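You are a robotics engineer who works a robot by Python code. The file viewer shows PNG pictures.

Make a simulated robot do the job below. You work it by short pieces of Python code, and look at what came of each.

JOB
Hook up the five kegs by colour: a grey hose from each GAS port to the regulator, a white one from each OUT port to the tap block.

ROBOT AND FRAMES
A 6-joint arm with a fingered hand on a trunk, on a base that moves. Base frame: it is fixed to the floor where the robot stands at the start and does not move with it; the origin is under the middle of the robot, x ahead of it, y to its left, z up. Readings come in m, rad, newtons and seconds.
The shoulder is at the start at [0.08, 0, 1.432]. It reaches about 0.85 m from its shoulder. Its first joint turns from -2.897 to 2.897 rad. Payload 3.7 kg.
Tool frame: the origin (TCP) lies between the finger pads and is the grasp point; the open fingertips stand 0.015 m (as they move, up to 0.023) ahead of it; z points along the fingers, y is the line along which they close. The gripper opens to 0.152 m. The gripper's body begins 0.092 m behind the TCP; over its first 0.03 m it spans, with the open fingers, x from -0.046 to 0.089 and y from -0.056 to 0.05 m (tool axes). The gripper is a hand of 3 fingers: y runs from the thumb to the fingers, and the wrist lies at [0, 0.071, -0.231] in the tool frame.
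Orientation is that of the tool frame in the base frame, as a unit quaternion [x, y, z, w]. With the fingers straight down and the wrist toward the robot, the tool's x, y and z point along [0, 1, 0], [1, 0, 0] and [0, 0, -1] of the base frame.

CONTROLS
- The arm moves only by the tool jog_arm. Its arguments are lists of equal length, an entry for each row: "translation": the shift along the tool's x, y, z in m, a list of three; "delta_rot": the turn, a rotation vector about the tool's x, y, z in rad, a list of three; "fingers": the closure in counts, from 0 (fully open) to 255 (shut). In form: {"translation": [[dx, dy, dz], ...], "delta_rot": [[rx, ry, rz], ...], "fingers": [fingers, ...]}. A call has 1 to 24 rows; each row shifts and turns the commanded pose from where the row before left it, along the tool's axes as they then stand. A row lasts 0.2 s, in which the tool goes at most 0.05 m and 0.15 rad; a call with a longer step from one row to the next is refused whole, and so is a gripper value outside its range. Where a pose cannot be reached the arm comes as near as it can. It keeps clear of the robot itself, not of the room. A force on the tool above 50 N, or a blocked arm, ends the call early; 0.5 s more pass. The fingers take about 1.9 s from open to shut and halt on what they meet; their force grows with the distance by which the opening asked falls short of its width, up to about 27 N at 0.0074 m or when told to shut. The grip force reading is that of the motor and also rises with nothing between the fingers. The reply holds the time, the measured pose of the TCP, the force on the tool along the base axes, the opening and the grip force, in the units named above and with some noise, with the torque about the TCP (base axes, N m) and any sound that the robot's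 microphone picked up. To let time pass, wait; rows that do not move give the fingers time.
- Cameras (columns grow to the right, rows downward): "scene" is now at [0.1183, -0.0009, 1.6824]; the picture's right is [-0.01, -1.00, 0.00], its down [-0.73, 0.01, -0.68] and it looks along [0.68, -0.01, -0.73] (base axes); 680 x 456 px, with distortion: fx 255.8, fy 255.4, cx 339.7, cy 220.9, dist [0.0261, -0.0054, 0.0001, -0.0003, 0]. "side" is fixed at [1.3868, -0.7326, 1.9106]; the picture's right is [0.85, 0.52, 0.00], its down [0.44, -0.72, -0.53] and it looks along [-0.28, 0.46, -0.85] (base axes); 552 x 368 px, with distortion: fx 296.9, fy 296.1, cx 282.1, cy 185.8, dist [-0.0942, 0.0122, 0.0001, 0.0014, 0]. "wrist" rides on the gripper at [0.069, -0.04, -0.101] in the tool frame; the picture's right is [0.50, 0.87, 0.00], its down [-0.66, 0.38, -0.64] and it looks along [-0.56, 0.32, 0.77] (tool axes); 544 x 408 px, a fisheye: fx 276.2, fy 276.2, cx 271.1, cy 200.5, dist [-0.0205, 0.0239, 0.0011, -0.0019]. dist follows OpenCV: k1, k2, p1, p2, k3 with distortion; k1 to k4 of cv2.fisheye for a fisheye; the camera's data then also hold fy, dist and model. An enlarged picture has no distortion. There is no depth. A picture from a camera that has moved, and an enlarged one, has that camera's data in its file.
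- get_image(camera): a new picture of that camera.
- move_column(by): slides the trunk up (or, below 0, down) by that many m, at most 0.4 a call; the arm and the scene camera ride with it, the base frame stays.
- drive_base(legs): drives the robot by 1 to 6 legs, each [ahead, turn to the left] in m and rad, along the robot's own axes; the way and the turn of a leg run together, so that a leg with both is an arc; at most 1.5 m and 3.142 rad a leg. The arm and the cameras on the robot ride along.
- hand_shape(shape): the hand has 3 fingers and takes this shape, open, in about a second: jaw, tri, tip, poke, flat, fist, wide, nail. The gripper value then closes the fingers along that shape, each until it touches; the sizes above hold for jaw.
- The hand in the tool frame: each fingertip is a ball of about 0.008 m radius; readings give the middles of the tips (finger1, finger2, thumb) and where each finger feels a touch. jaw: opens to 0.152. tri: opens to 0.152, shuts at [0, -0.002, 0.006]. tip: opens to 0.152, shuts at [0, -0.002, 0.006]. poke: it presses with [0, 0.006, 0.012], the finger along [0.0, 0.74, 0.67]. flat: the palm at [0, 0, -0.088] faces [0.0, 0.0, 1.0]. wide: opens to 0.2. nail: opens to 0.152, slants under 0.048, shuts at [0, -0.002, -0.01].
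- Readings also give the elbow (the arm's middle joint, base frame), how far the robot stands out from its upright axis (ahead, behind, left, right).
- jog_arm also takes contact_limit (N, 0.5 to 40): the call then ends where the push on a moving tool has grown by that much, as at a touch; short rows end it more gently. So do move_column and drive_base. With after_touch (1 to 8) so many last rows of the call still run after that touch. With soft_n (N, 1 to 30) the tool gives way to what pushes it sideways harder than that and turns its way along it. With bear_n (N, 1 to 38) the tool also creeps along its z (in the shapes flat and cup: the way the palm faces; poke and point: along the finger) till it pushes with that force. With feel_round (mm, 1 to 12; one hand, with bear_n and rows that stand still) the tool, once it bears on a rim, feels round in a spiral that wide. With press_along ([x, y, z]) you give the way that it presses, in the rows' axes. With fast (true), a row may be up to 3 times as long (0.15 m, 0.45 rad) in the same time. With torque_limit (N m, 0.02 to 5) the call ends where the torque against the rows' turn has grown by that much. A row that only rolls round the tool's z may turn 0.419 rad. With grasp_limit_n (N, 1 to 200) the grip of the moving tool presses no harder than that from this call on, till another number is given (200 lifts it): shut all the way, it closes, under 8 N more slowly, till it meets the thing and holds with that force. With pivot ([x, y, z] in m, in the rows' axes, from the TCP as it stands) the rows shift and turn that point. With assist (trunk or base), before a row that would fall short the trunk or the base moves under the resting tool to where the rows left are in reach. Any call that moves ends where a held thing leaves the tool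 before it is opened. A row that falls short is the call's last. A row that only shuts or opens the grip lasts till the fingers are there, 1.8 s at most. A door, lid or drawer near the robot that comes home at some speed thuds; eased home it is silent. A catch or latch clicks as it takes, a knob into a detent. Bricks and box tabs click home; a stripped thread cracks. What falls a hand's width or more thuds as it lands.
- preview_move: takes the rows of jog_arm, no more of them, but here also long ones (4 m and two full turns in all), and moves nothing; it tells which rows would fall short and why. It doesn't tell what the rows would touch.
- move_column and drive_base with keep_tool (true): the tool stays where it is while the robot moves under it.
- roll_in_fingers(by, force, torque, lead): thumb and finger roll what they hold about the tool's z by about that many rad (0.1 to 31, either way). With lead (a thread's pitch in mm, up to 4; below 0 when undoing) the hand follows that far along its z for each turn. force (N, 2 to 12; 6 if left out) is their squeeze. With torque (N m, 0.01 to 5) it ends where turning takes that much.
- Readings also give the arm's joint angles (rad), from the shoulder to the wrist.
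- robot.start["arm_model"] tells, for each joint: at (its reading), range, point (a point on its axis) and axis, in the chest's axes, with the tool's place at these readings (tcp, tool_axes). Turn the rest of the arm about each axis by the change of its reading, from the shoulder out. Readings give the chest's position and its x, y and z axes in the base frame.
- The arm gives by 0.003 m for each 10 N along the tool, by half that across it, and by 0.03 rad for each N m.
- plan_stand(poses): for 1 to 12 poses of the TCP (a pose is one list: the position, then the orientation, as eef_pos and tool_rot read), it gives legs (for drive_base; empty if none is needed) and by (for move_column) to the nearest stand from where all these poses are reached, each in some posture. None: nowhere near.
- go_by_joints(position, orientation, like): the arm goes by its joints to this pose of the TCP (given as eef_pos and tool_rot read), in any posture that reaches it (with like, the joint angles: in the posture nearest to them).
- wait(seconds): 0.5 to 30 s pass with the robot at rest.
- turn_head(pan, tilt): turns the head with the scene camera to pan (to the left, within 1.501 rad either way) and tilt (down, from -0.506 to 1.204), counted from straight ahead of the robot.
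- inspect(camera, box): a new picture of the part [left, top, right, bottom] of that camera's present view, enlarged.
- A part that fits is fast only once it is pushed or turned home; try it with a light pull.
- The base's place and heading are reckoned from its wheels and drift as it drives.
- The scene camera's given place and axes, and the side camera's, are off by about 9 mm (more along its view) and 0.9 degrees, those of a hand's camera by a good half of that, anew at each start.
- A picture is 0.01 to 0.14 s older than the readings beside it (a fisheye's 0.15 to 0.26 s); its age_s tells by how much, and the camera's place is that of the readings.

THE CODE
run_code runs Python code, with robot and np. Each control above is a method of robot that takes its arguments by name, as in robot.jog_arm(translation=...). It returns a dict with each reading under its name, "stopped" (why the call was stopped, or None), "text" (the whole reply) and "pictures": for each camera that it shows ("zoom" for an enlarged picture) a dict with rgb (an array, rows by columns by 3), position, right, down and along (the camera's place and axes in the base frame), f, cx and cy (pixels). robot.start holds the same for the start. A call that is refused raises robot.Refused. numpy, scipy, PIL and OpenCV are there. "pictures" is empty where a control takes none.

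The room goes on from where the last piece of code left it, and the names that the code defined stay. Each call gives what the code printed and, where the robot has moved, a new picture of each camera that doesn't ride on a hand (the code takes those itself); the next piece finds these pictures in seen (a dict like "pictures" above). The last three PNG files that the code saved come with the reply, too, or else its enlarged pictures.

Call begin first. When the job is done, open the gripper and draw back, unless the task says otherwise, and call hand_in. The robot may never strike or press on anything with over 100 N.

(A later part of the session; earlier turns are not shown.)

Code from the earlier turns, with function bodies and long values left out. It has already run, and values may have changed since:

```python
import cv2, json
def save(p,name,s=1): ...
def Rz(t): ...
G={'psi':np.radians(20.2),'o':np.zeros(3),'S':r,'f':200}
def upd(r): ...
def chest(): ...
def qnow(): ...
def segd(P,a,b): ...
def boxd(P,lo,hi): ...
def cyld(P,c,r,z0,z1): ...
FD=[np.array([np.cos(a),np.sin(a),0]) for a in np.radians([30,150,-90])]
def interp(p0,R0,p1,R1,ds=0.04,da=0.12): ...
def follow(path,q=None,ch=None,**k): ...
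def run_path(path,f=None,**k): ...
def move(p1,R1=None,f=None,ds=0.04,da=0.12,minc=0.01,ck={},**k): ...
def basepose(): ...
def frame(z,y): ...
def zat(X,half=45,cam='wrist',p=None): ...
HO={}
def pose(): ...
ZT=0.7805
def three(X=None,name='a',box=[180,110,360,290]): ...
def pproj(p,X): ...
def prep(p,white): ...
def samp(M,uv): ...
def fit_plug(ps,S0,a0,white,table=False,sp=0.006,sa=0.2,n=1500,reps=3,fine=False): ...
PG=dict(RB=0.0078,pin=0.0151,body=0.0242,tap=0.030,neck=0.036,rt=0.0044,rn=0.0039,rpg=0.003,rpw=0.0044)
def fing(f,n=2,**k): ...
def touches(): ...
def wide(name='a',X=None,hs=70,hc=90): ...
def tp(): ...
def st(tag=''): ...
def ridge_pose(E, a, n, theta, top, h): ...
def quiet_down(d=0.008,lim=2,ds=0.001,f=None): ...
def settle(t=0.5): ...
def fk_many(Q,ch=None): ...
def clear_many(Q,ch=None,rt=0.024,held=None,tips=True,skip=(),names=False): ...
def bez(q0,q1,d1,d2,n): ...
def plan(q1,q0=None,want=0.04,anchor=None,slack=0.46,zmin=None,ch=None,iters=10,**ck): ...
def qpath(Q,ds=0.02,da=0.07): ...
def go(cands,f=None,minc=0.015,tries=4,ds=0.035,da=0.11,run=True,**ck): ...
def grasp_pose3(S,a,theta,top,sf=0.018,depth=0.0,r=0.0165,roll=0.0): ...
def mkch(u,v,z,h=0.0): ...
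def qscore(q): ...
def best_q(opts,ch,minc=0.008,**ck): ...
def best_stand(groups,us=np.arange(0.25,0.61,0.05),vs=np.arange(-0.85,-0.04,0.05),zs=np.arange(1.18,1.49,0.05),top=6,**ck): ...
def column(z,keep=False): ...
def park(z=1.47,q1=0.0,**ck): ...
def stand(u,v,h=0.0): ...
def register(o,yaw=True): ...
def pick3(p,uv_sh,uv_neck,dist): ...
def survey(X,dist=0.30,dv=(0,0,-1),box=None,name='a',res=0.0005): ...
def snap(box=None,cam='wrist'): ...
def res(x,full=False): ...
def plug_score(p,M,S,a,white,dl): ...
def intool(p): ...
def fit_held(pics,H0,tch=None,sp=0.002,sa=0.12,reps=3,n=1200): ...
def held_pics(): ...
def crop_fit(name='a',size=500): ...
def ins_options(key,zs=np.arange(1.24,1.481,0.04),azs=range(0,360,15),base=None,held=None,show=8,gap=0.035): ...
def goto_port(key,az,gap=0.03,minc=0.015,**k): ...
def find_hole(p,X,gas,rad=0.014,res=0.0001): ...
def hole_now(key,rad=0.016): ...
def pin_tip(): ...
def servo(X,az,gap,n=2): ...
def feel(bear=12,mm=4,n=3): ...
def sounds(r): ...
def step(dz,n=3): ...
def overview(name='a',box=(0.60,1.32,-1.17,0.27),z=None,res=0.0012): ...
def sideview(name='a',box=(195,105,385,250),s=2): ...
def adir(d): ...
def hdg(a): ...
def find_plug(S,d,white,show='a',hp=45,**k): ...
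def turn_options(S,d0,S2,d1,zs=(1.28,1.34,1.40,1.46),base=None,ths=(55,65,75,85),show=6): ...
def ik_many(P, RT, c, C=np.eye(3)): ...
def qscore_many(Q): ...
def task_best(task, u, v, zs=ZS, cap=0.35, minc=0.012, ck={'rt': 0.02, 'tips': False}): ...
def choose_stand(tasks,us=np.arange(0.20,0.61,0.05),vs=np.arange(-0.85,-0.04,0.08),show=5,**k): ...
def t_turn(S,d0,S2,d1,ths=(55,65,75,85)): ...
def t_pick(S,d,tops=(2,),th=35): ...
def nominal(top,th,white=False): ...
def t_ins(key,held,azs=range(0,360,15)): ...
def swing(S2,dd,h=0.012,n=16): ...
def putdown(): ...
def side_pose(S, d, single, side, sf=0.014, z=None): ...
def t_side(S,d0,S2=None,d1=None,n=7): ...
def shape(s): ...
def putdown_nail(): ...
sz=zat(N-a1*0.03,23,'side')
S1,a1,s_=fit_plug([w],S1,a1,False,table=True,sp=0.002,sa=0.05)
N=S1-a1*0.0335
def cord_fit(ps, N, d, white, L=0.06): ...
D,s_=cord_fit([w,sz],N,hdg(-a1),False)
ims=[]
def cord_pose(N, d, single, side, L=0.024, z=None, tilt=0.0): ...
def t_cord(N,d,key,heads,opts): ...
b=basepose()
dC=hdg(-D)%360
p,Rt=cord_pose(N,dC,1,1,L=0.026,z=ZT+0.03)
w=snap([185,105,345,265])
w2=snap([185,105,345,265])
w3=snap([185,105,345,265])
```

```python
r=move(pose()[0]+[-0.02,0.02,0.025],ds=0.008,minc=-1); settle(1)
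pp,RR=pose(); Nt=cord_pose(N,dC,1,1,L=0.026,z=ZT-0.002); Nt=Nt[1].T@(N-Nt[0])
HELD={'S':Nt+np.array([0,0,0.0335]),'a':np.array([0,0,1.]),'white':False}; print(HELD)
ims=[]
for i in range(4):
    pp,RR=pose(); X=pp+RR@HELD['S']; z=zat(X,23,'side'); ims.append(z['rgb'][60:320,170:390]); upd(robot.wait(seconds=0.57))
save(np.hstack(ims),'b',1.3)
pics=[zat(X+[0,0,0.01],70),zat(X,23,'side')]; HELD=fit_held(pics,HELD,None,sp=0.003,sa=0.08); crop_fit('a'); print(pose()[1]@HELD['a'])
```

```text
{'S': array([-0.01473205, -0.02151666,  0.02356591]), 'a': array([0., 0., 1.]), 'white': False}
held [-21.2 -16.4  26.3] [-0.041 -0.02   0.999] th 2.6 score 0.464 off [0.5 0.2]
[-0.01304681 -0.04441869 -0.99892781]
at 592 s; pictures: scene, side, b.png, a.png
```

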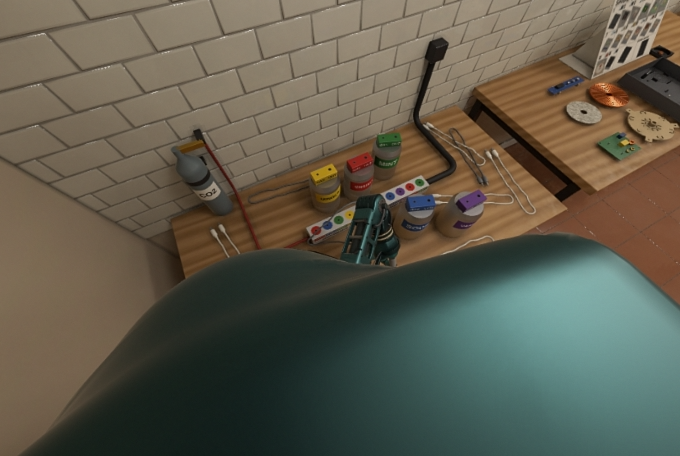

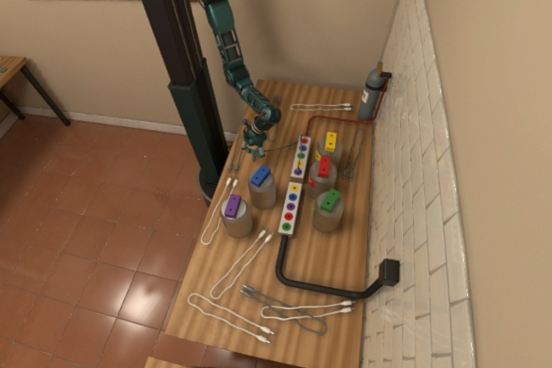

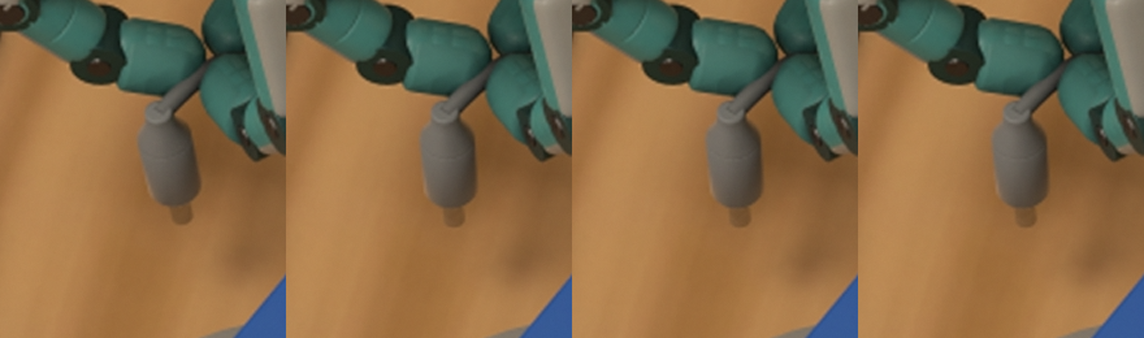

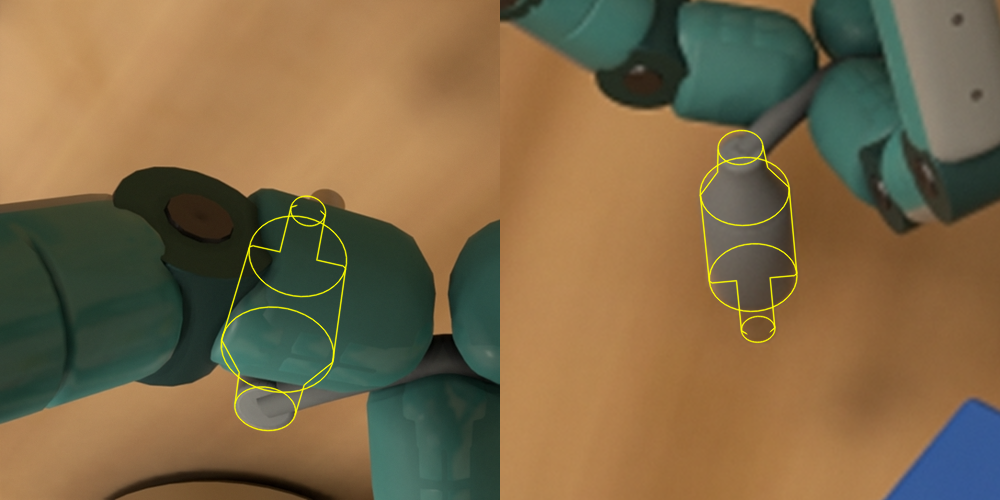

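```python
HELD['a']=np.array([0,0,1.]); 
def hang_pose(X,yaw_R,gap):
    return np.array(X)+[0,0,gap+PG['pin']]-yaw_R@HELD['S'],yaw_R
def vert(Rt): return frame([0,0,-1],Rt[:,1])
pp,RR=pose(); R0=vert(RR)
for dd in (0,15,30,45,60):
    R1=Rz(np.radians(dd))@R0
    for z in (1.32,1.36,1.40,1.44,1.48):
        ch=(np.array([*chest()[0][:2],z]),chest()[1])
        W=[(pp,R0),(np.array([0.73,-0.44,0.93]),R0),(np.array([0.72,-0.55,1.03]),Rz(np.radians(dd/2))@R0),hang_pose(HO['Pg'],R1,0.02),hang_pose(HO['Pg'],R1,-0.012)]
        Q=ik_many(np.array([w[0] for w in W]),np.array([w[1] for w in W]),*ch); print(dd,z,qscore_many(Q).round(2),end=' | ')
    print()
print(hdg(R0@HELD['S']),qnow())
```

```text
0 1.32 [-0.3  -0.29 -0.25 -9.   -9.  ] | 0 1.36 [-0.2  -0.21 -0.19 -9.   -9.  ] | 0 1.4 [-0.08 -0.12 -0.11 -9.   -9.  ] | 0 1.44 [ 0.04 -0.01 -0.03 -9.   -9.  ] | 0 1.48 [ 0.17  0.1   0.06 -9.   -9.  ] | 
15 1.32 [-0.3  -0.29 -0.19  0.19  0.18] | 15 1.36 [-0.2  -0.21 -0.13  0.17  0.1 ] | 15 1.4 [-0.08 -0.12 -0.05  0.08 -0.11] | 15 1.44 [ 0.04 -0.01  0.03 -9.   -9.  ] | 15 1.48 [ 0.17  0.1   0.13 -9.   -9.  ] | 
30 1.32 [-0.3  -0.29 -0.14  0.26  0.32] | 30 1.36 [-0.2  -0.21 -0.07  0.34  0.3 ] | 30 1.4 [-0.08 -0.12  0.01  0.29  0.22] | 30 1.44 [ 0.04 -0.01  0.1   0.2   0.08] | 30 1.48 [ 0.17  0.1   0.19  0.04 -9.  ] | 
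45 1.32 [-0.3  -0.29 -0.09  0.34  0.4 ] | 45 1.36 [-0.2  -0.21 -0.02  0.42  0.42] | 45 1.4 [-0.08 -0.12  0.07  0.41  0.35] | 45 1.44 [ 0.04 -0.01  0.16  0.34  0.26] | 45 1.48 [0.17 0.1  0.26 0.24 0.11] | 
60 1.32 [-0.3  -0.29 -0.04  0.29  0.31] | 60 1.36 [-0.2  -0.21  0.04  0.31  0.34] | 60 1.4 [-0.08 -0.12  0.12  0.34  0.37] | 60 1.44 [ 0.04 -0.01  0.22  0.38  0.35] | 60 1.48 [0.17 0.1  0.32 0.33 0.23] | 
-116.15643801405336 [ 0.81   0.202  1.429 -0.632 -1.974 -1.155]
at 592 s; pictures: none, as the robot has not moved
```

```python
column(1.48)
R1=Rz(np.radians(55))@R0
def through(W,ds=0.02,da=0.07,minc=0.02,ck={},**k):
    p,Rt=pose(); path=[]
    for p1,R1 in W: path+=interp(p,Rt,np.array(p1,float),R1,ds,da); p,Rt=np.array(p1,float),R1
    qs,wv=follow(path,**ck)
    if qs is None or wv[0]<minc: raise Exception('path bad %s'%(wv,))
    return run_path(path,**k)
r=through([([0.73,-0.44,0.96],R0),([0.72,-0.50,1.04],Rz(np.radians(15))@R0)],ck={'rt':0.04},contact_limit=3); st('w'); wide('a')
r=through([([0.73,-0.60,1.05],Rz(np.radians(40))@R0),hang_pose(HO['Pg'],R1,0.02)],ck={'rt':0.04},contact_limit=3); settle(1); st('w'); wide('b')
```

```text
w z 1.0402 tipz [1.0503 1.0503 1.0511] r [0.0108 0.0105 0.011 ] tz [-0.01   -0.01   -0.0109] [False, False, False] chord None 0.0045 11.9 [0.0, 0.0, -0.1]
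w z 1.0365 tipz [1.0465 1.0464 1.0474] r [0.0108 0.0105 0.011 ] tz [-0.01   -0.01   -0.0109] [False, False, False] chord None 0.0044 11.9 [0.4, -0.4, 0.2]
at 611 s; pictures: scene, side, a.png, b.png
```

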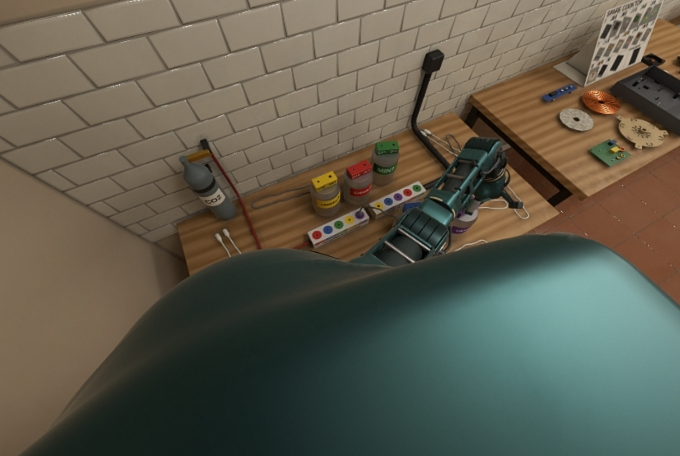

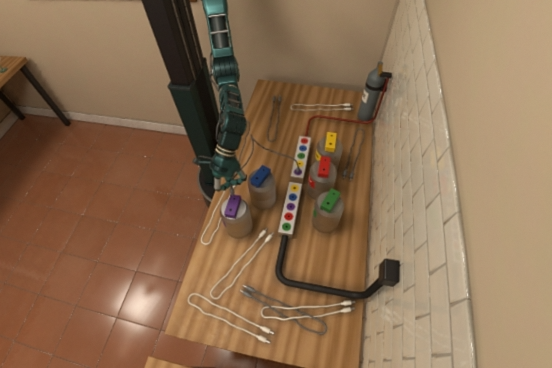

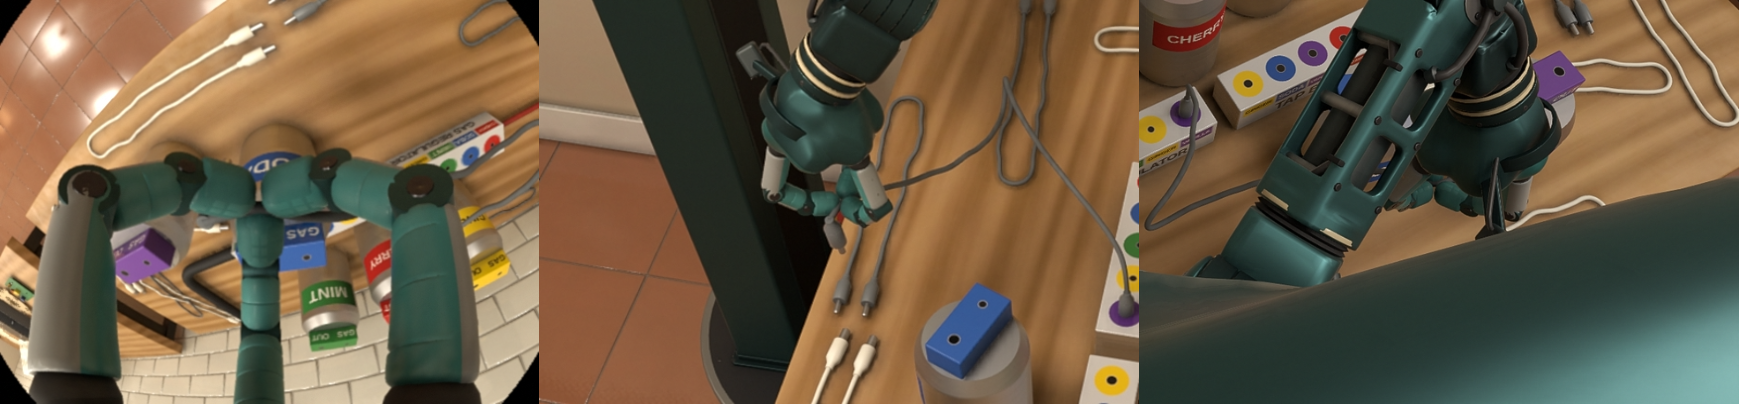

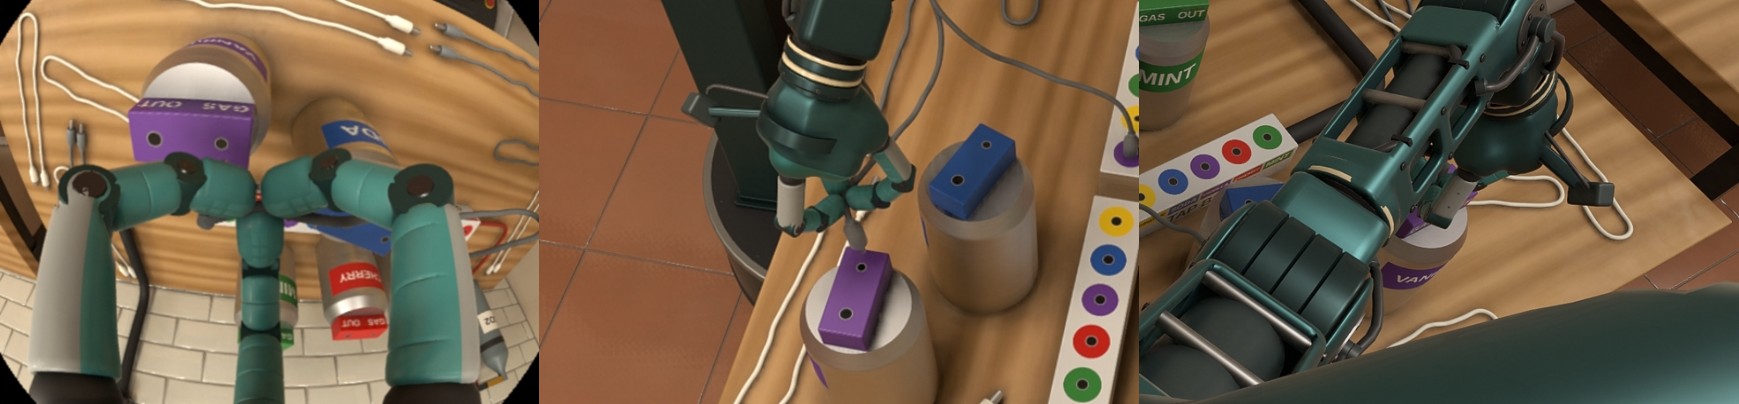

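```python
X=hole_now('Pg'); Xo=hole_now('Po'); register({'Pg':X},yaw=False); X=HO['Pg'].copy()
JN=0.0335
def hang_fit(show='a',n=1):
    global HELD
    Ns=[]
    for i in range(n):
        pp,RR=pose(); Xs=pp+RR@HELD['S']; pics=[zat(Xs+[0,0,0.01],70),zat(Xs,23,'side')]
        H=fit_held(pics,HELD,None,sp=0.002,sa=0.06,reps=2); Ns.append(H['S']-H['a']*JN)
        if i<n-1: upd(robot.wait(seconds=0.7))
    if show: crop_fit(show)
    Nn=np.mean(Ns,0); av=pose()[1].T@np.array([0,0,-1.]); print('joint',(np.array(Ns)*1000).round(1).tolist()); HELD={'S':Nn+av*JN,'a':av,'white':HELD['white']}
hang_fit(n=3); print(((pin_tip()-X)*1000).round(1))
```

```text
hole Pg [-1.8 -1.5] r 3.71
hole Po [-1.9 -1.3] r 5.1
registered 1 shift [-1.8 -1.5] yaw 0.0 res 0.0
held [-20.6 -18.6  24.9] [-0.058 -0.08   0.995] th 5.7 score 0.438 off [-0.1 -0.7]
held [-20.6 -15.4  25.6] [-0.045  0.009  0.999] th 2.6 score 0.471 off [-0.4  0.6]
held [-20.4 -16.6  25.3] [-0.039 -0.024  0.999] th 2.6 score 0.455 off [-0.4  0.3]
joint [[-18.7, -15.9, -8.5], [-19.1, -15.7, -7.9], [-19.1, -15.8, -8.1]]
[-0.3  3.6 21.3]
at 615 s; pictures: scene, side, a.png
```

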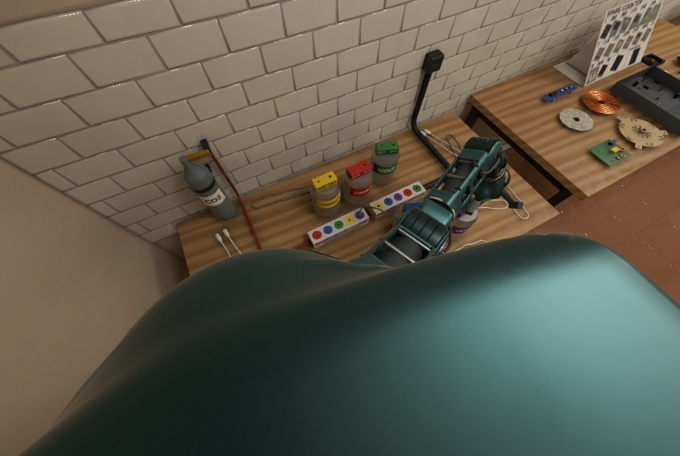

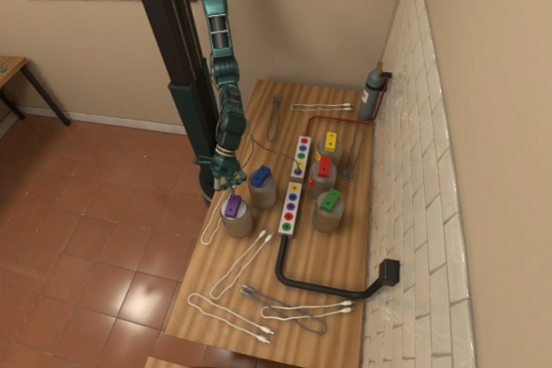

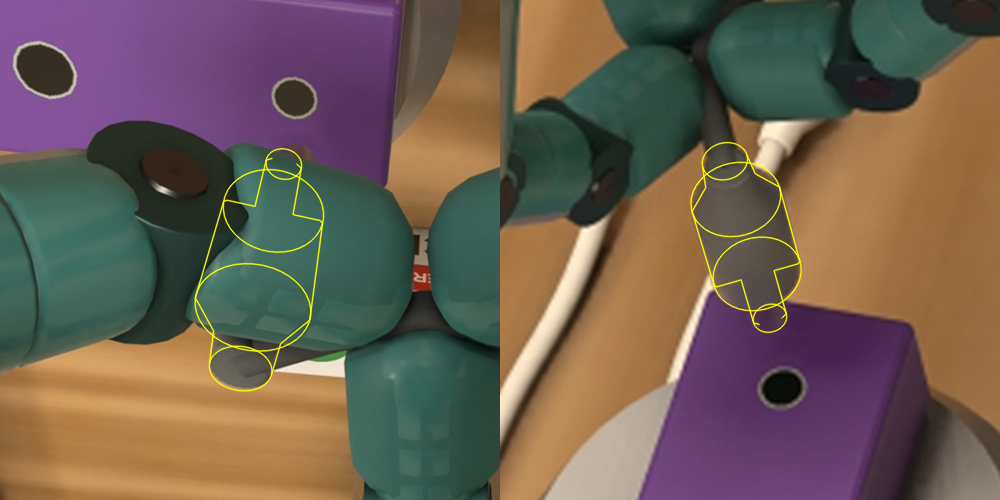

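```python
def hang_to(X,gap,ds=0.004,tol=0.0006):
    Rt=G['Rh']
    for i in range(3):
        p,_=hang_pose(X,Rt,gap); e=p-pose()[0]
        if i and np.abs(e).max()<tol: break
        move(p,Rt,ds=ds,minc=-1); settle()
    return ((pin_tip()-X)*1000).round(1)
def two(X,name='a',hw=45,size=420):
    w=zat(X,hw); s=zat(X+[0,0,0.012],23,'side'); u,v=pproj(s,X+[0,0,0.012]); h=0.036*s['f']/np.linalg.norm(X-s['position']); k=size/(2*h)
    im=np.hstack([cv2.resize(w['rgb'],(size,size)),cv2.warpAffine(s['rgb'],np.array([[k,0,size/2-k*u],[0,k,size/2-k*v]]),(size,size),flags=cv2.INTER_CUBIC)])
    if name: save(im,name)
    return im
G['Rh']=R1
print(hang_to(X,0.004)); settle(2); i1=two(X,None); settle(0.7); i2=two(X,None); save(np.vstack([i1,i2]),'a')
```

```text
[0.5 0.  3.8]
at 621 s; pictures: scene, side, a.png
```

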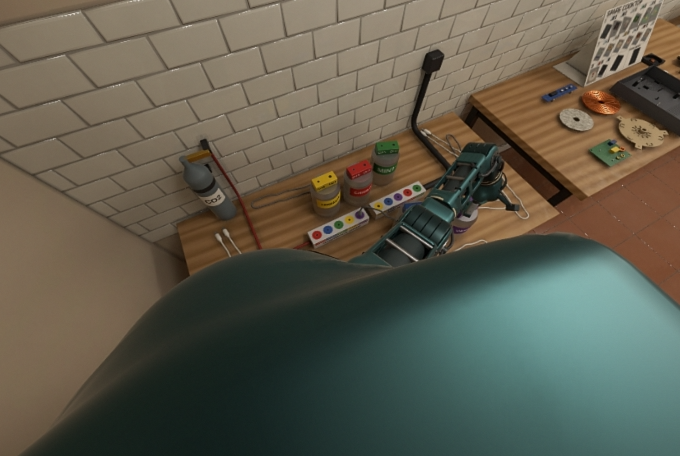

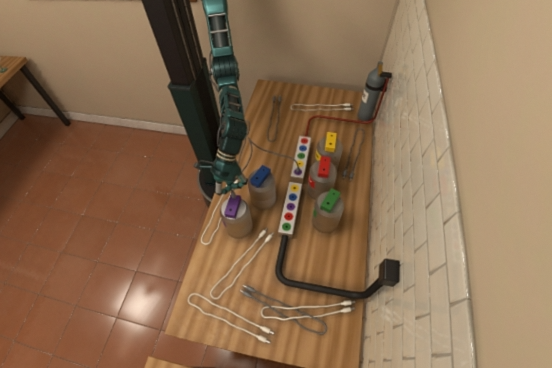

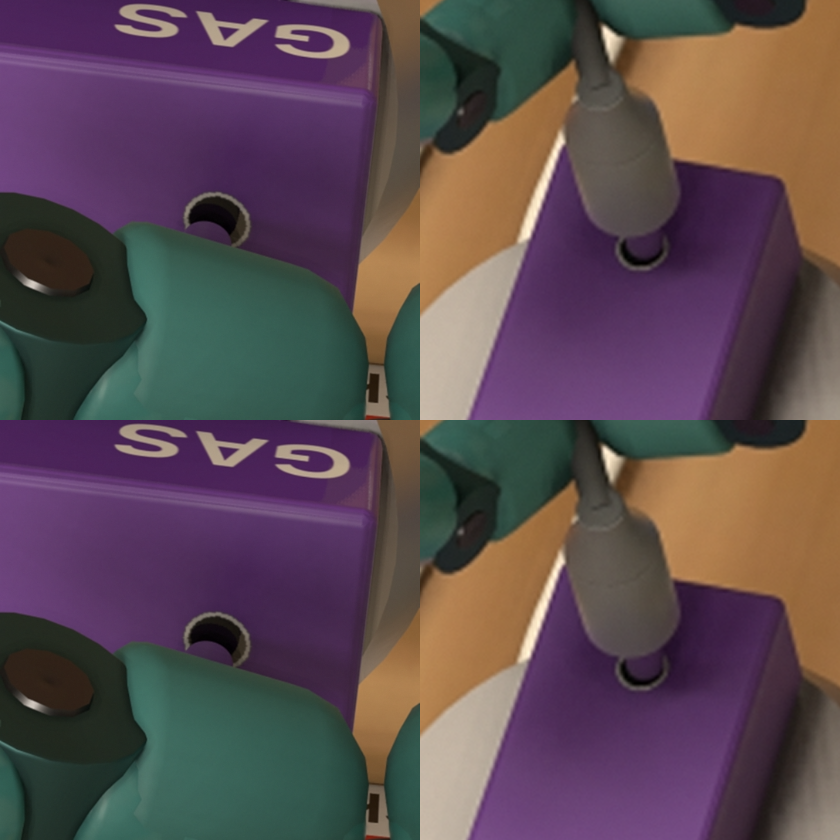

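```python
def rel(d,ds=0.001,n=0,**k):
    p,Rt=pose(); d=Rt.T@np.array(d,float); m=max(1,int(np.ceil(np.linalg.norm(d)/ds)))
    T=[(d/m).tolist()]*m+[[0,0,0]]*n
    for i in range(0,len(T),24):
        r=upd(robot.jog_arm(translation=T[i:i+24],delta_rot=[[0,0,0]]*len(T[i:i+24]),fingers=[G['f']]*len(T[i:i+24]),**k))
        if r['stopped']: print('STOPPED',r['stopped'][:60]); break
    return r
r=rel([-0.001,0.0005,0],0.0004,3); r=rel([0,0,-0.005],0.0005,3); i1=two(X,None); print(((pin_tip()-X)*1000).round(1))
r=rel([0,0,-0.004],0.0005,3); i2=two(X,None); print(((pin_tip()-X)*1000).round(1),r['mean force']); save(np.vstack([i1,i2]),'a')
```

```text
[ 0.1  0.9 -1.4]
[-0.9 -0.5 -6.3] [-0.31, 0.13, 0.8]
at 627 s; pictures: scene, side, a.png
```

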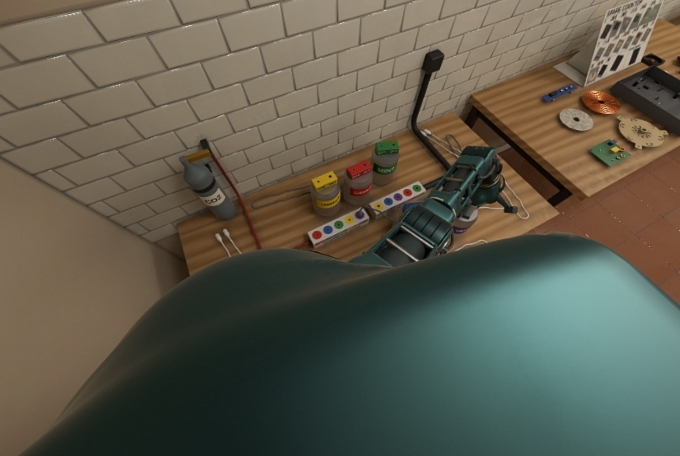

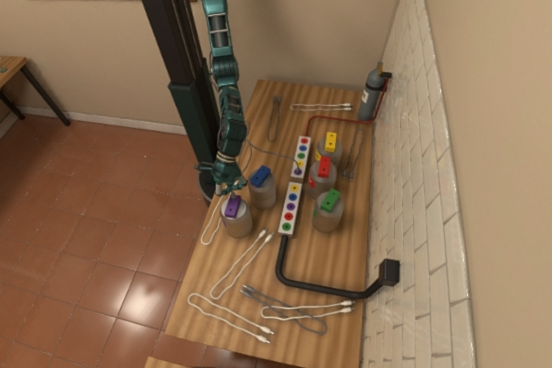

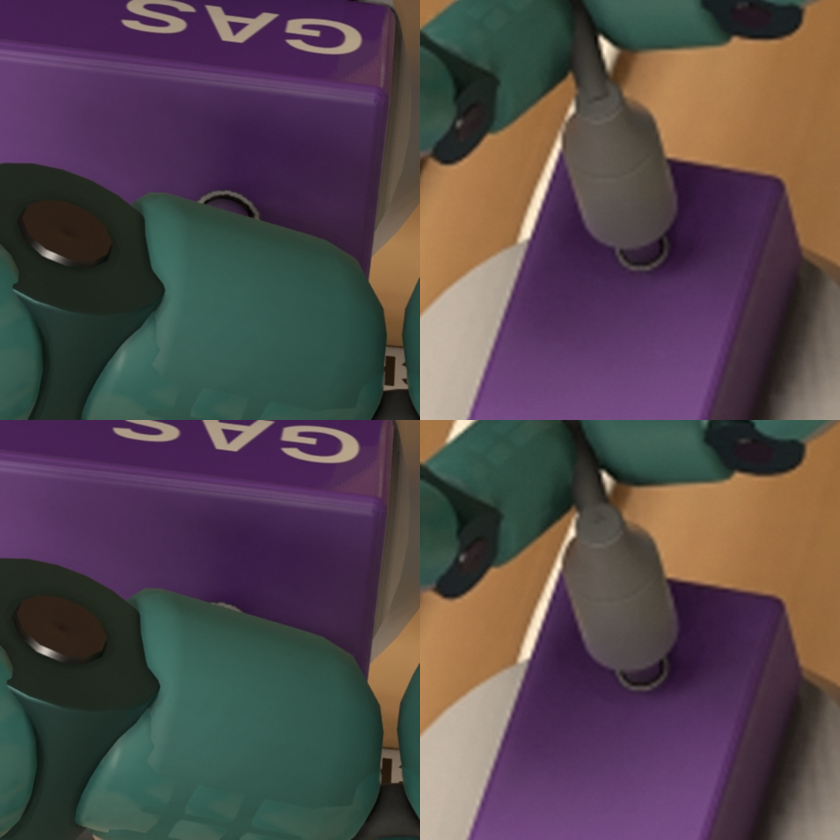

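```python
def two(X,name='a',hw=45,size=420,h=0.016):
    ims=[]
    for p in (zat(X,hw),zat(X+[0,0,0.005],23,'side')):
        u,v=pproj(p,X+[0,0,0.004]); hh=h*p['f']/np.linalg.norm(X-p['position']); k=size/(2*hh); M=np.array([[k,0,size/2-k*u],[0,k,size/2-k*v]])
        im=cv2.warpAffine(p['rgb'],M,(size,size),flags=cv2.INTER_CUBIC); im=np.clip((im/255.)**0.7*255,0,255).astype(np.uint8)
        for d,c in (([0.012,0,0],(255,80,80)),([0,0.012,0],(80,255,80)),([0,0,0.012],(80,160,255))):
            P=pproj(p,np.array([X+np.array(d)*0.6,X+d]))*k+M[:,2]; cv2.line(im,tuple(P[0].round().astype(int)),tuple(P[1].round().astype(int)),c,1,cv2.LINE_AA)
        ims.append(im)
    im=np.hstack(ims)
    if name: save(im,name)
    return im
i0=two(X,None)
r=rel([0,0,0.007],0.001); r=rel([-0.0007,0.0008,0],0.0003,8); i1=two(X,None); print(((pin_tip()-X)*1000).round(1))
r=rel([0,0,-0.007],0.0005,3); i2=two(X,None); print(((pin_tip()-X)*1000).round(1),r['mean force']); save(np.vstack([i0,i1,i2]),'a')
```

```text
[-1.1  0.5  0.9]
[-0.8  0.5 -6.1] [-0.26, 0.22, 1.07]
at 636 s; pictures: scene, side, a.png
```

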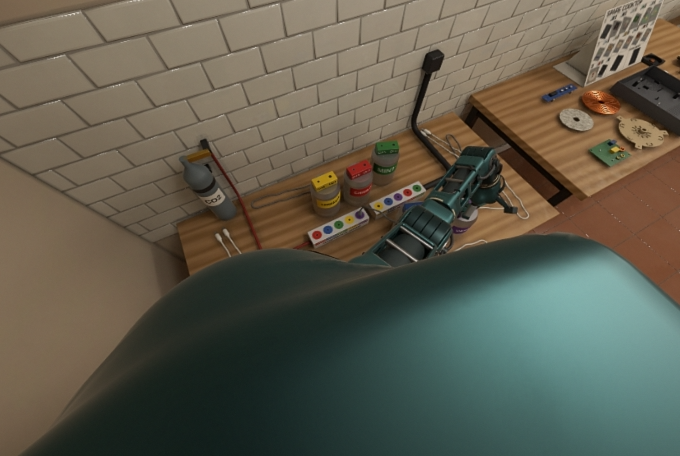

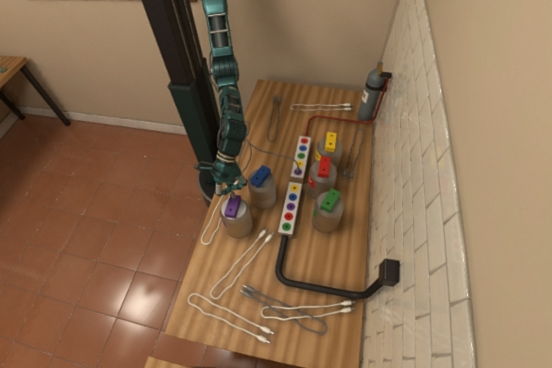

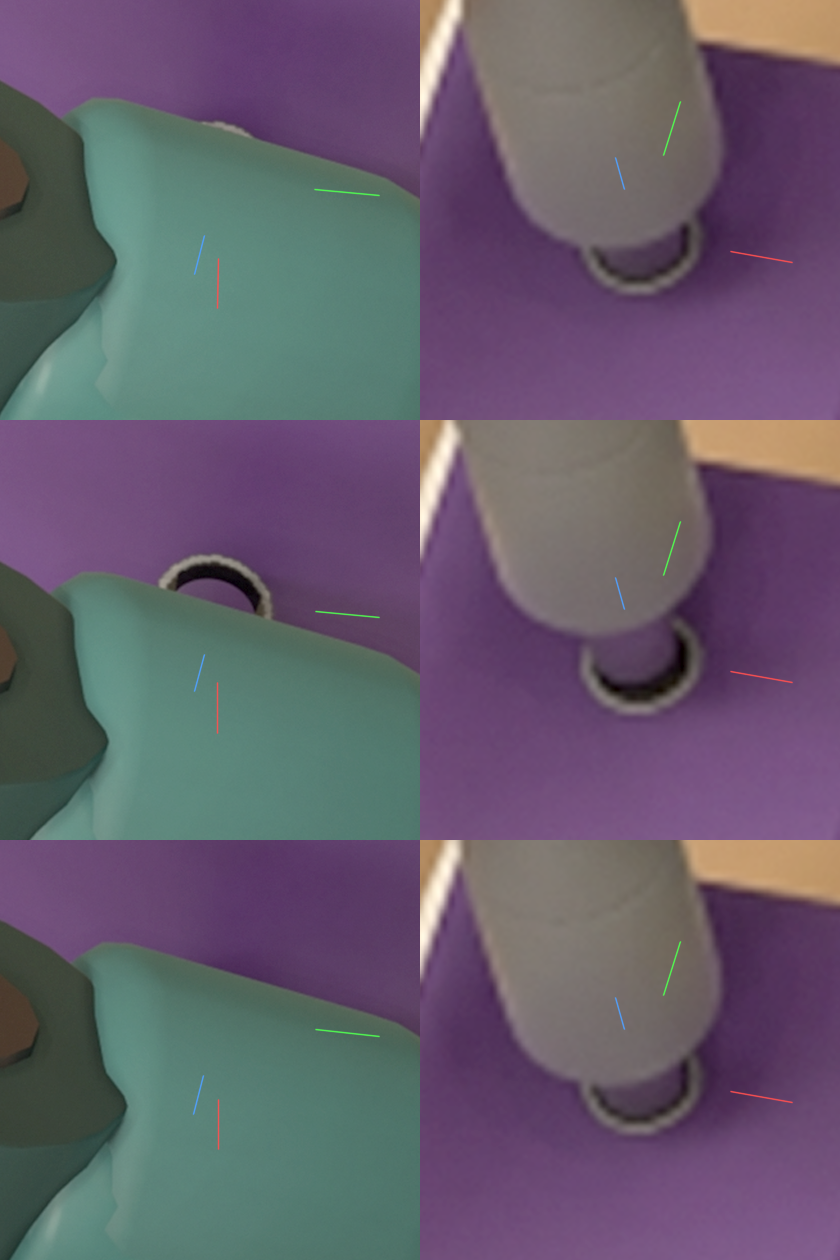

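```python
ims=[]
for i in range(3):
    r=rel([0,0,-0.004],0.001,3); print(((pin_tip()-X)*1000).round(1),r['mean force'],sounds(r),touches()); ims.append(two(X,None,h=0.034,size=400)[:,400:])
save(np.hstack(ims),'a')
```

```text
[ -1.3   0.8 -10.7] [0.14, 0.07, 1.39] [] []
[ -0.7   1.5 -13.7] [-0.08, 0.17, 1.24] [] []
[ -1.    1.  -17.9] [-0.04, 0.42, 1.79] [] []
at 641 s; pictures: scene, side, a.png
```

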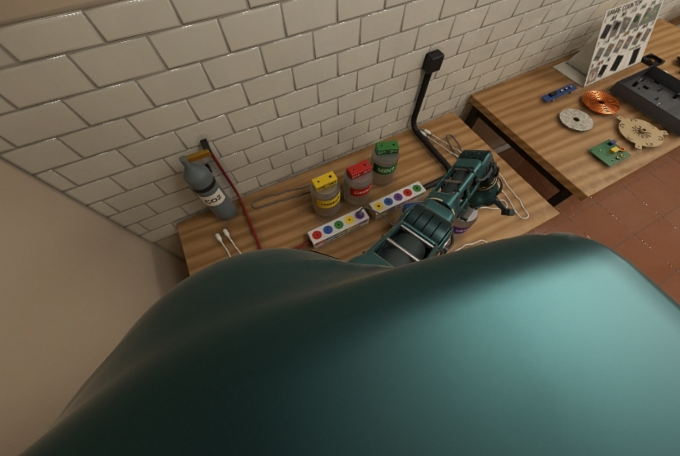

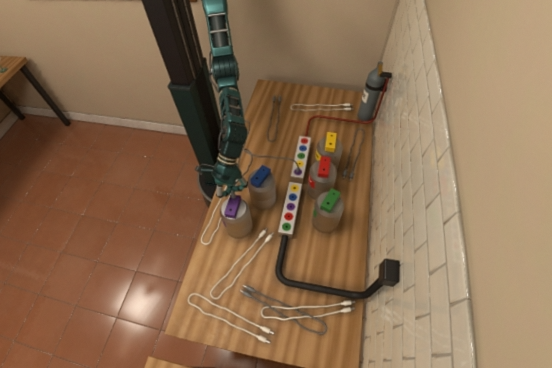

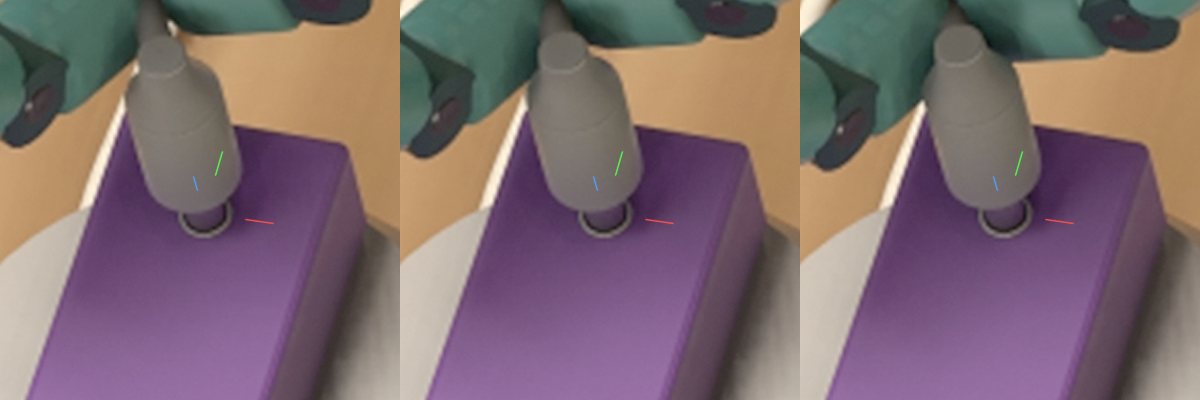

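```python
r=rel([0,0,0.009],0.001,3); ims=[two(X,None,h=0.024,size=330)[:,330:]]
def circle(rad,n=16,turns=1):
    p,Rt=pose(); P=[np.zeros(3)]+[rad*np.array([np.cos(t),np.sin(t),0]) for t in np.linspace(0,2*np.pi*turns,n*turns+1)]+[np.zeros(3)]*3
    T=[(Rt.T@(b-a)).tolist() for a,b in zip(P[:-1],P[1:])]
    for i in range(0,len(T),24): r=upd(robot.jog_arm(translation=T[i:i+24],delta_rot=[[0,0,0]]*len(T[i:i+24]),fingers=[G['f']]*len(T[i:i+24])))
    return r
r=rel([0,-0.001,0],0.0005)
for rad in (0.0015,0.003,0.0045):
    r=circle(rad); print(((pin_tip()-X)*1000).round(1),r['mean force'],sounds(r)); ims.append(two(X,None,h=0.024,size=330)[:,330:])
save(np.hstack(ims),'a')
```

```text
[-0.6  0.3 -9.8] [0.3, 0.28, -0.05] []
[-0.9  0.3 -9.5] [-0.12, -0.28, -0.02] []
[ 0.4 -0.1 -9.7] [0.31, 0.3, -0.43] []
at 657 s; pictures: scene, side, a.png
```

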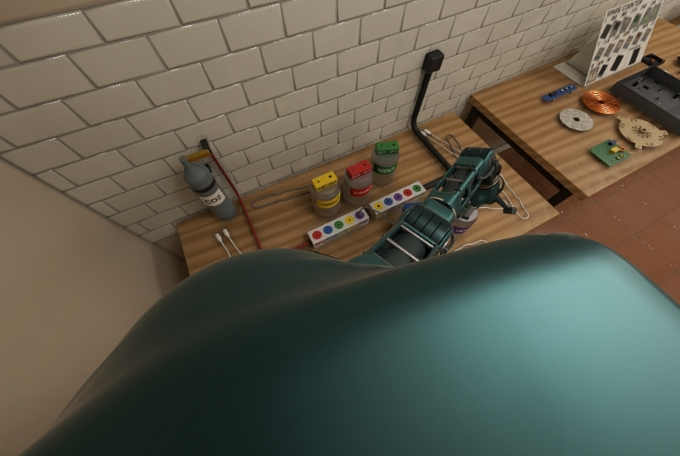

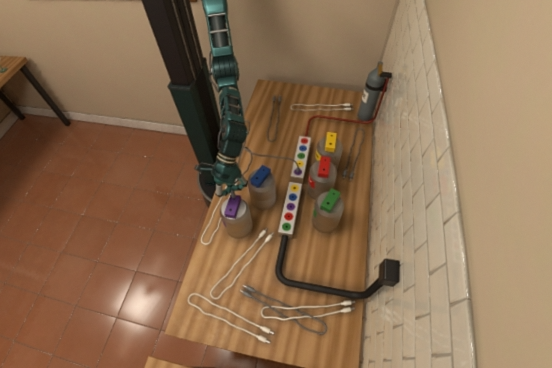

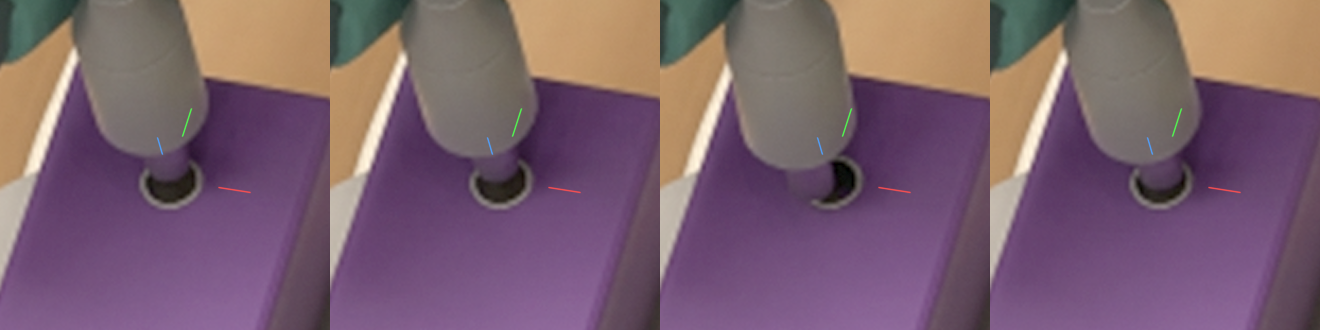

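```python
r=rel([0,0,0.025],0.005); settle(1); hang_fit(show=None)
Xl=np.array([0.745,-0.455,ZT])
W=[([0.73,-0.60,1.05],R1),([0.725,-0.48,1.02],R1),([0.735,-0.44,0.93],R1),hang_pose(Xl,R1,0.015)]
Q=ik_many(np.array([w[0] for w in W],float),np.array([w[1] for w in W]),*chest()); print(qscore_many(Q).round(2))
r=through(W,ck={'rt':0.04},minc=0.015); settle(1); st('w')
def lay(Xl,d):
    # pin stands at Xl; the joint goes down on an arc toward heading d+180
    Rt=pose()[1]; J=HELD['S']-HELD['a']*JN; a=adir(d); W=[]
    for t in np.radians([0,15,30,45,60,72,80]):
        N=np.array(Xl)-a*0.0486*np.sin(t)+[0,0,0.0486*np.cos(t)+0.003*np.sin(t)]; p=N-Rt@J; p[2]=max(p[2],ZT+0.002); W.append((p,Rt))
    return through(W,ds=0.005,minc=-1)
r=lay(Xl,272); st('laid'); r=fing(185); r=move(pose()[0]+[0,0,0.04],minc=-1,ds=0.01); settle(1)
S1,a1=find_plug(Xl[:2]+[0,0.015],272,False,hp=80,sp=0.008,sa=0.3); wide('b')
```

```text
held [-17.8 -11.8  20.4] [-0.043 -0.     0.999] th 2.5 score 0.423 off [-0.9 -0.4]
joint [[-16.4, -11.8, -13.1]]
[0.39 0.41 0.57 0.59]
w z 0.8328 tipz [0.8417 0.8428 0.8439] r [0.0089 0.0105 0.0097] tz [-0.0089 -0.01   -0.0112] [False, False, False] chord None 0.0043 12.1 [0.5, 1.8, -0.9]
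laid z 0.7815 tipz [0.7904 0.7915 0.7935] r [0.0089 0.0105 0.0094] tz [-0.0089 -0.01   -0.0121] [False, False, False] chord None 0.0043 12.3 [0.0, 0.2, 0.0]
plug [ 0.74   -0.4403  0.7893] -80.2 0.48
at 674 s; pictures: scene, side, a.png, b.png
```

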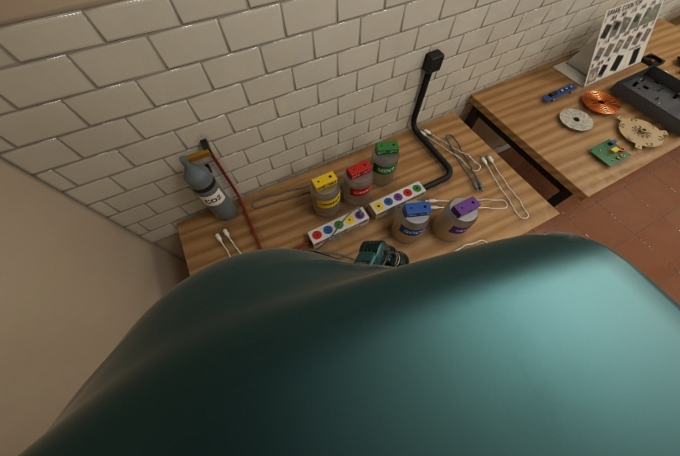

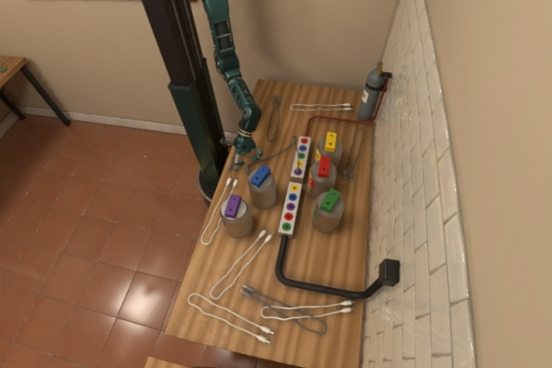

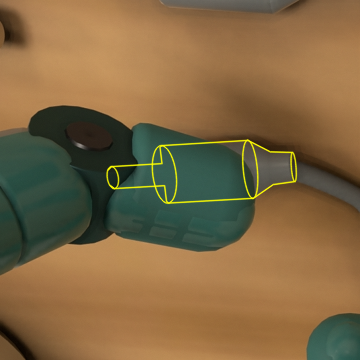

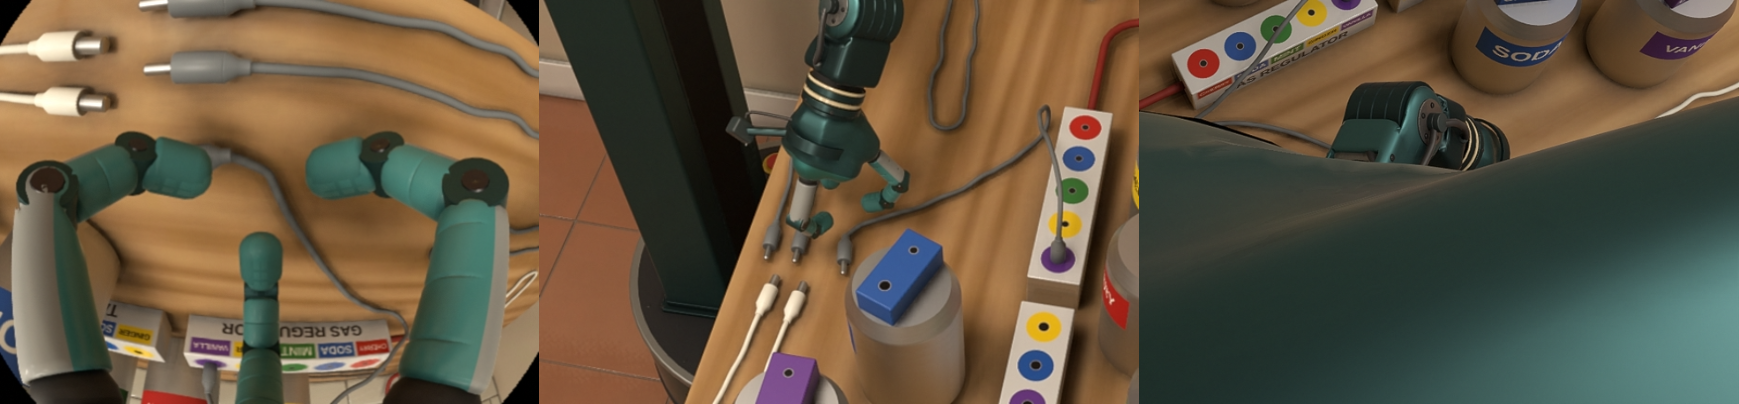

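```python
r=move(pose()[0]+[0,0,0.05],minc=-1); shape('tri'); fing(200)
S1,a1=find_plug(S1,280,False,hp=60,sp=0.004,sa=0.15)
o=choose_stand([t_pick(S1,hdg(a1),th=37),t_ins('Pg',nominal(2,38),range(225,330,15))])
```

```text
plug [ 0.7416 -0.4404  0.7886] -79.3 0.683
here: -9 (0.51, -0.1) [(0.33, 2, 1.4, 0.01), (-9, None, None, None)]
0.04 (0.4, -0.29) [(0.25, 2, 1.16, 0.011), (0.04, 225, 1.48, 0.004)]
0.0 (0.2, -0.45) [(0.07, 2, 1.16, 0.011), (0.0, 225, 1.48, 0.004)]
-0.01 (0.35, -0.29) [(0.31, 2, 1.16, 0.011), (-0.01, 225, 1.44, 0.004)]
-0.02 (0.3, -0.37) [(0.15, 2, 1.16, 0.011), (-0.02, 225, 1.48, 0.004)]
-0.02 (0.45, -0.29) [(0.14, 2, 1.44, 0.011), (-0.02, 240, 1.48, 0.001)]
at 678 s; pictures: scene, side, a.png
```

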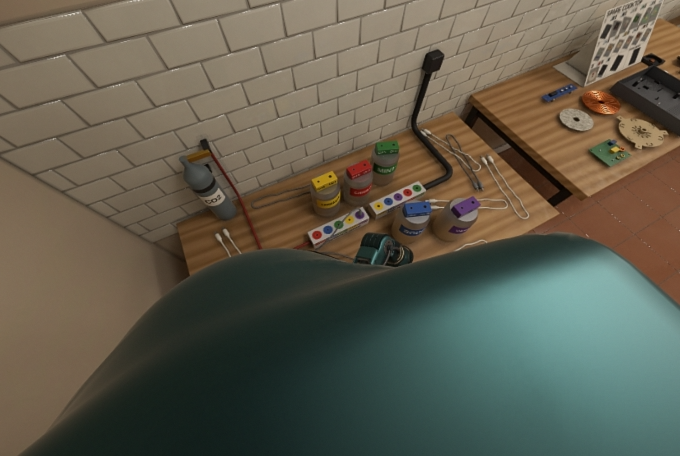

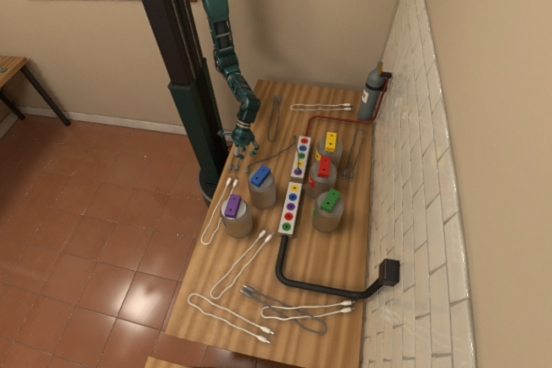

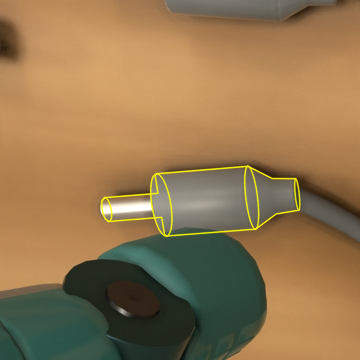

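```python
PLUGGED={'regP'}
def envd(P):
    D={'table':boxd(P,(0.628,-1.16,0.70),(1.31,0.24,ZT)),'back':1.295-P[:,0],'left':0.37-P[:,1],'table2':boxd(P,(0.62,-2.7,0.70),(1.31,-1.28,0.86)),
       'blocks':np.minimum(boxd(P,(0.945,-0.453,0.7),(1.004,-0.213,0.8305)),boxd(P,(0.941,-0.722,0.7),(1.0,-0.483,0.8305))),'co2':cyld(P,(1.235,0.05),0.055,0.7,1.16),
       'red':np.minimum(segd(P,(0.976,-0.2,0.80),(0.976,-0.055,0.79)),np.minimum(segd(P,(0.976,-0.055,0.79),(1.28,-0.045,0.79)),segd(P,(1.28,-0.045,0.79),(1.29,-0.045,1.17))))-0.008,
       'black':np.minimum(segd(P,(0.97,-0.7,0.80),(0.97,-0.875,0.80)),np.minimum(segd(P,(0.97,-0.875,0.80),(1.27,-0.885,0.80)),segd(P,(1.27,-0.885,0.80),(1.27,-0.885,1.08))))-0.018,
       'box':boxd(P,(1.235,-0.93,1.04),(1.31,-0.84,1.13))}
    for k in 'YRGBP':
        g,o_=HO[k+'g'],HO[k+'o']; c=(g+o_)/2; e=(o_-g)/np.linalg.norm(o_-g); L=np.stack([(P-c)@e,(P-c)@np.array([-e[1],e[0],0]),P[:,2]],1)
        D['keg'+k]=np.minimum(np.minimum(cyld(P,c,0.054,0.7,0.935),cyld(P,c,0.046,0.7,0.948)),boxd(L,(-0.041,-0.019,0.9),(0.041,0.019,0.975)))
    for k in PLUGGED:
        if k!=G.get('target'): D['plug'+k]=segd(P,HO[k],HO[k]+[0,0,0.03])-0.008
    return D
o=choose_stand([t_pick(S1,hdg(a1),th=37),t_ins('Pg',nominal(2,38),range(225,330,15))],minc=0.004,us=np.arange(0.2,0.56,0.04),vs=np.arange(-0.5,-0.1,0.04),show=8)
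```

```text
here: -9 (0.51, -0.1) [(0.38, 2, 1.4, 0.01), (-9, None, None, None)]
0.25 (0.4, -0.26) [(0.37, 2, 1.24, 0.011), (0.25, 225, 1.44, 0.022)]
0.24 (0.28, -0.34) [(0.27, 2, 1.16, 0.011), (0.24, 225, 1.44, 0.022)]
0.24 (0.36, -0.3) [(0.3, 2, 1.16, 0.011), (0.24, 225, 1.48, 0.022)]
0.24 (0.4, -0.3) [(0.24, 2, 1.16, 0.011), (0.26, 225, 1.48, 0.022)]
0.24 (0.48, -0.26) [(0.24, 2, 1.44, 0.011), (0.29, 225, 1.48, 0.022)]
0.23 (0.32, -0.34) [(0.23, 2, 1.16, 0.011), (0.28, 225, 1.48, 0.022)]
0.22 (0.24, -0.38) [(0.22, 2, 1.16, 0.011), (0.23, 225, 1.44, 0.022)]
0.22 (0.36, -0.26) [(0.38, 2, 1.36, 0.011), (0.22, 225, 1.4, 0.022)]
at 678 s; pictures: none, as the robot has not moved
```

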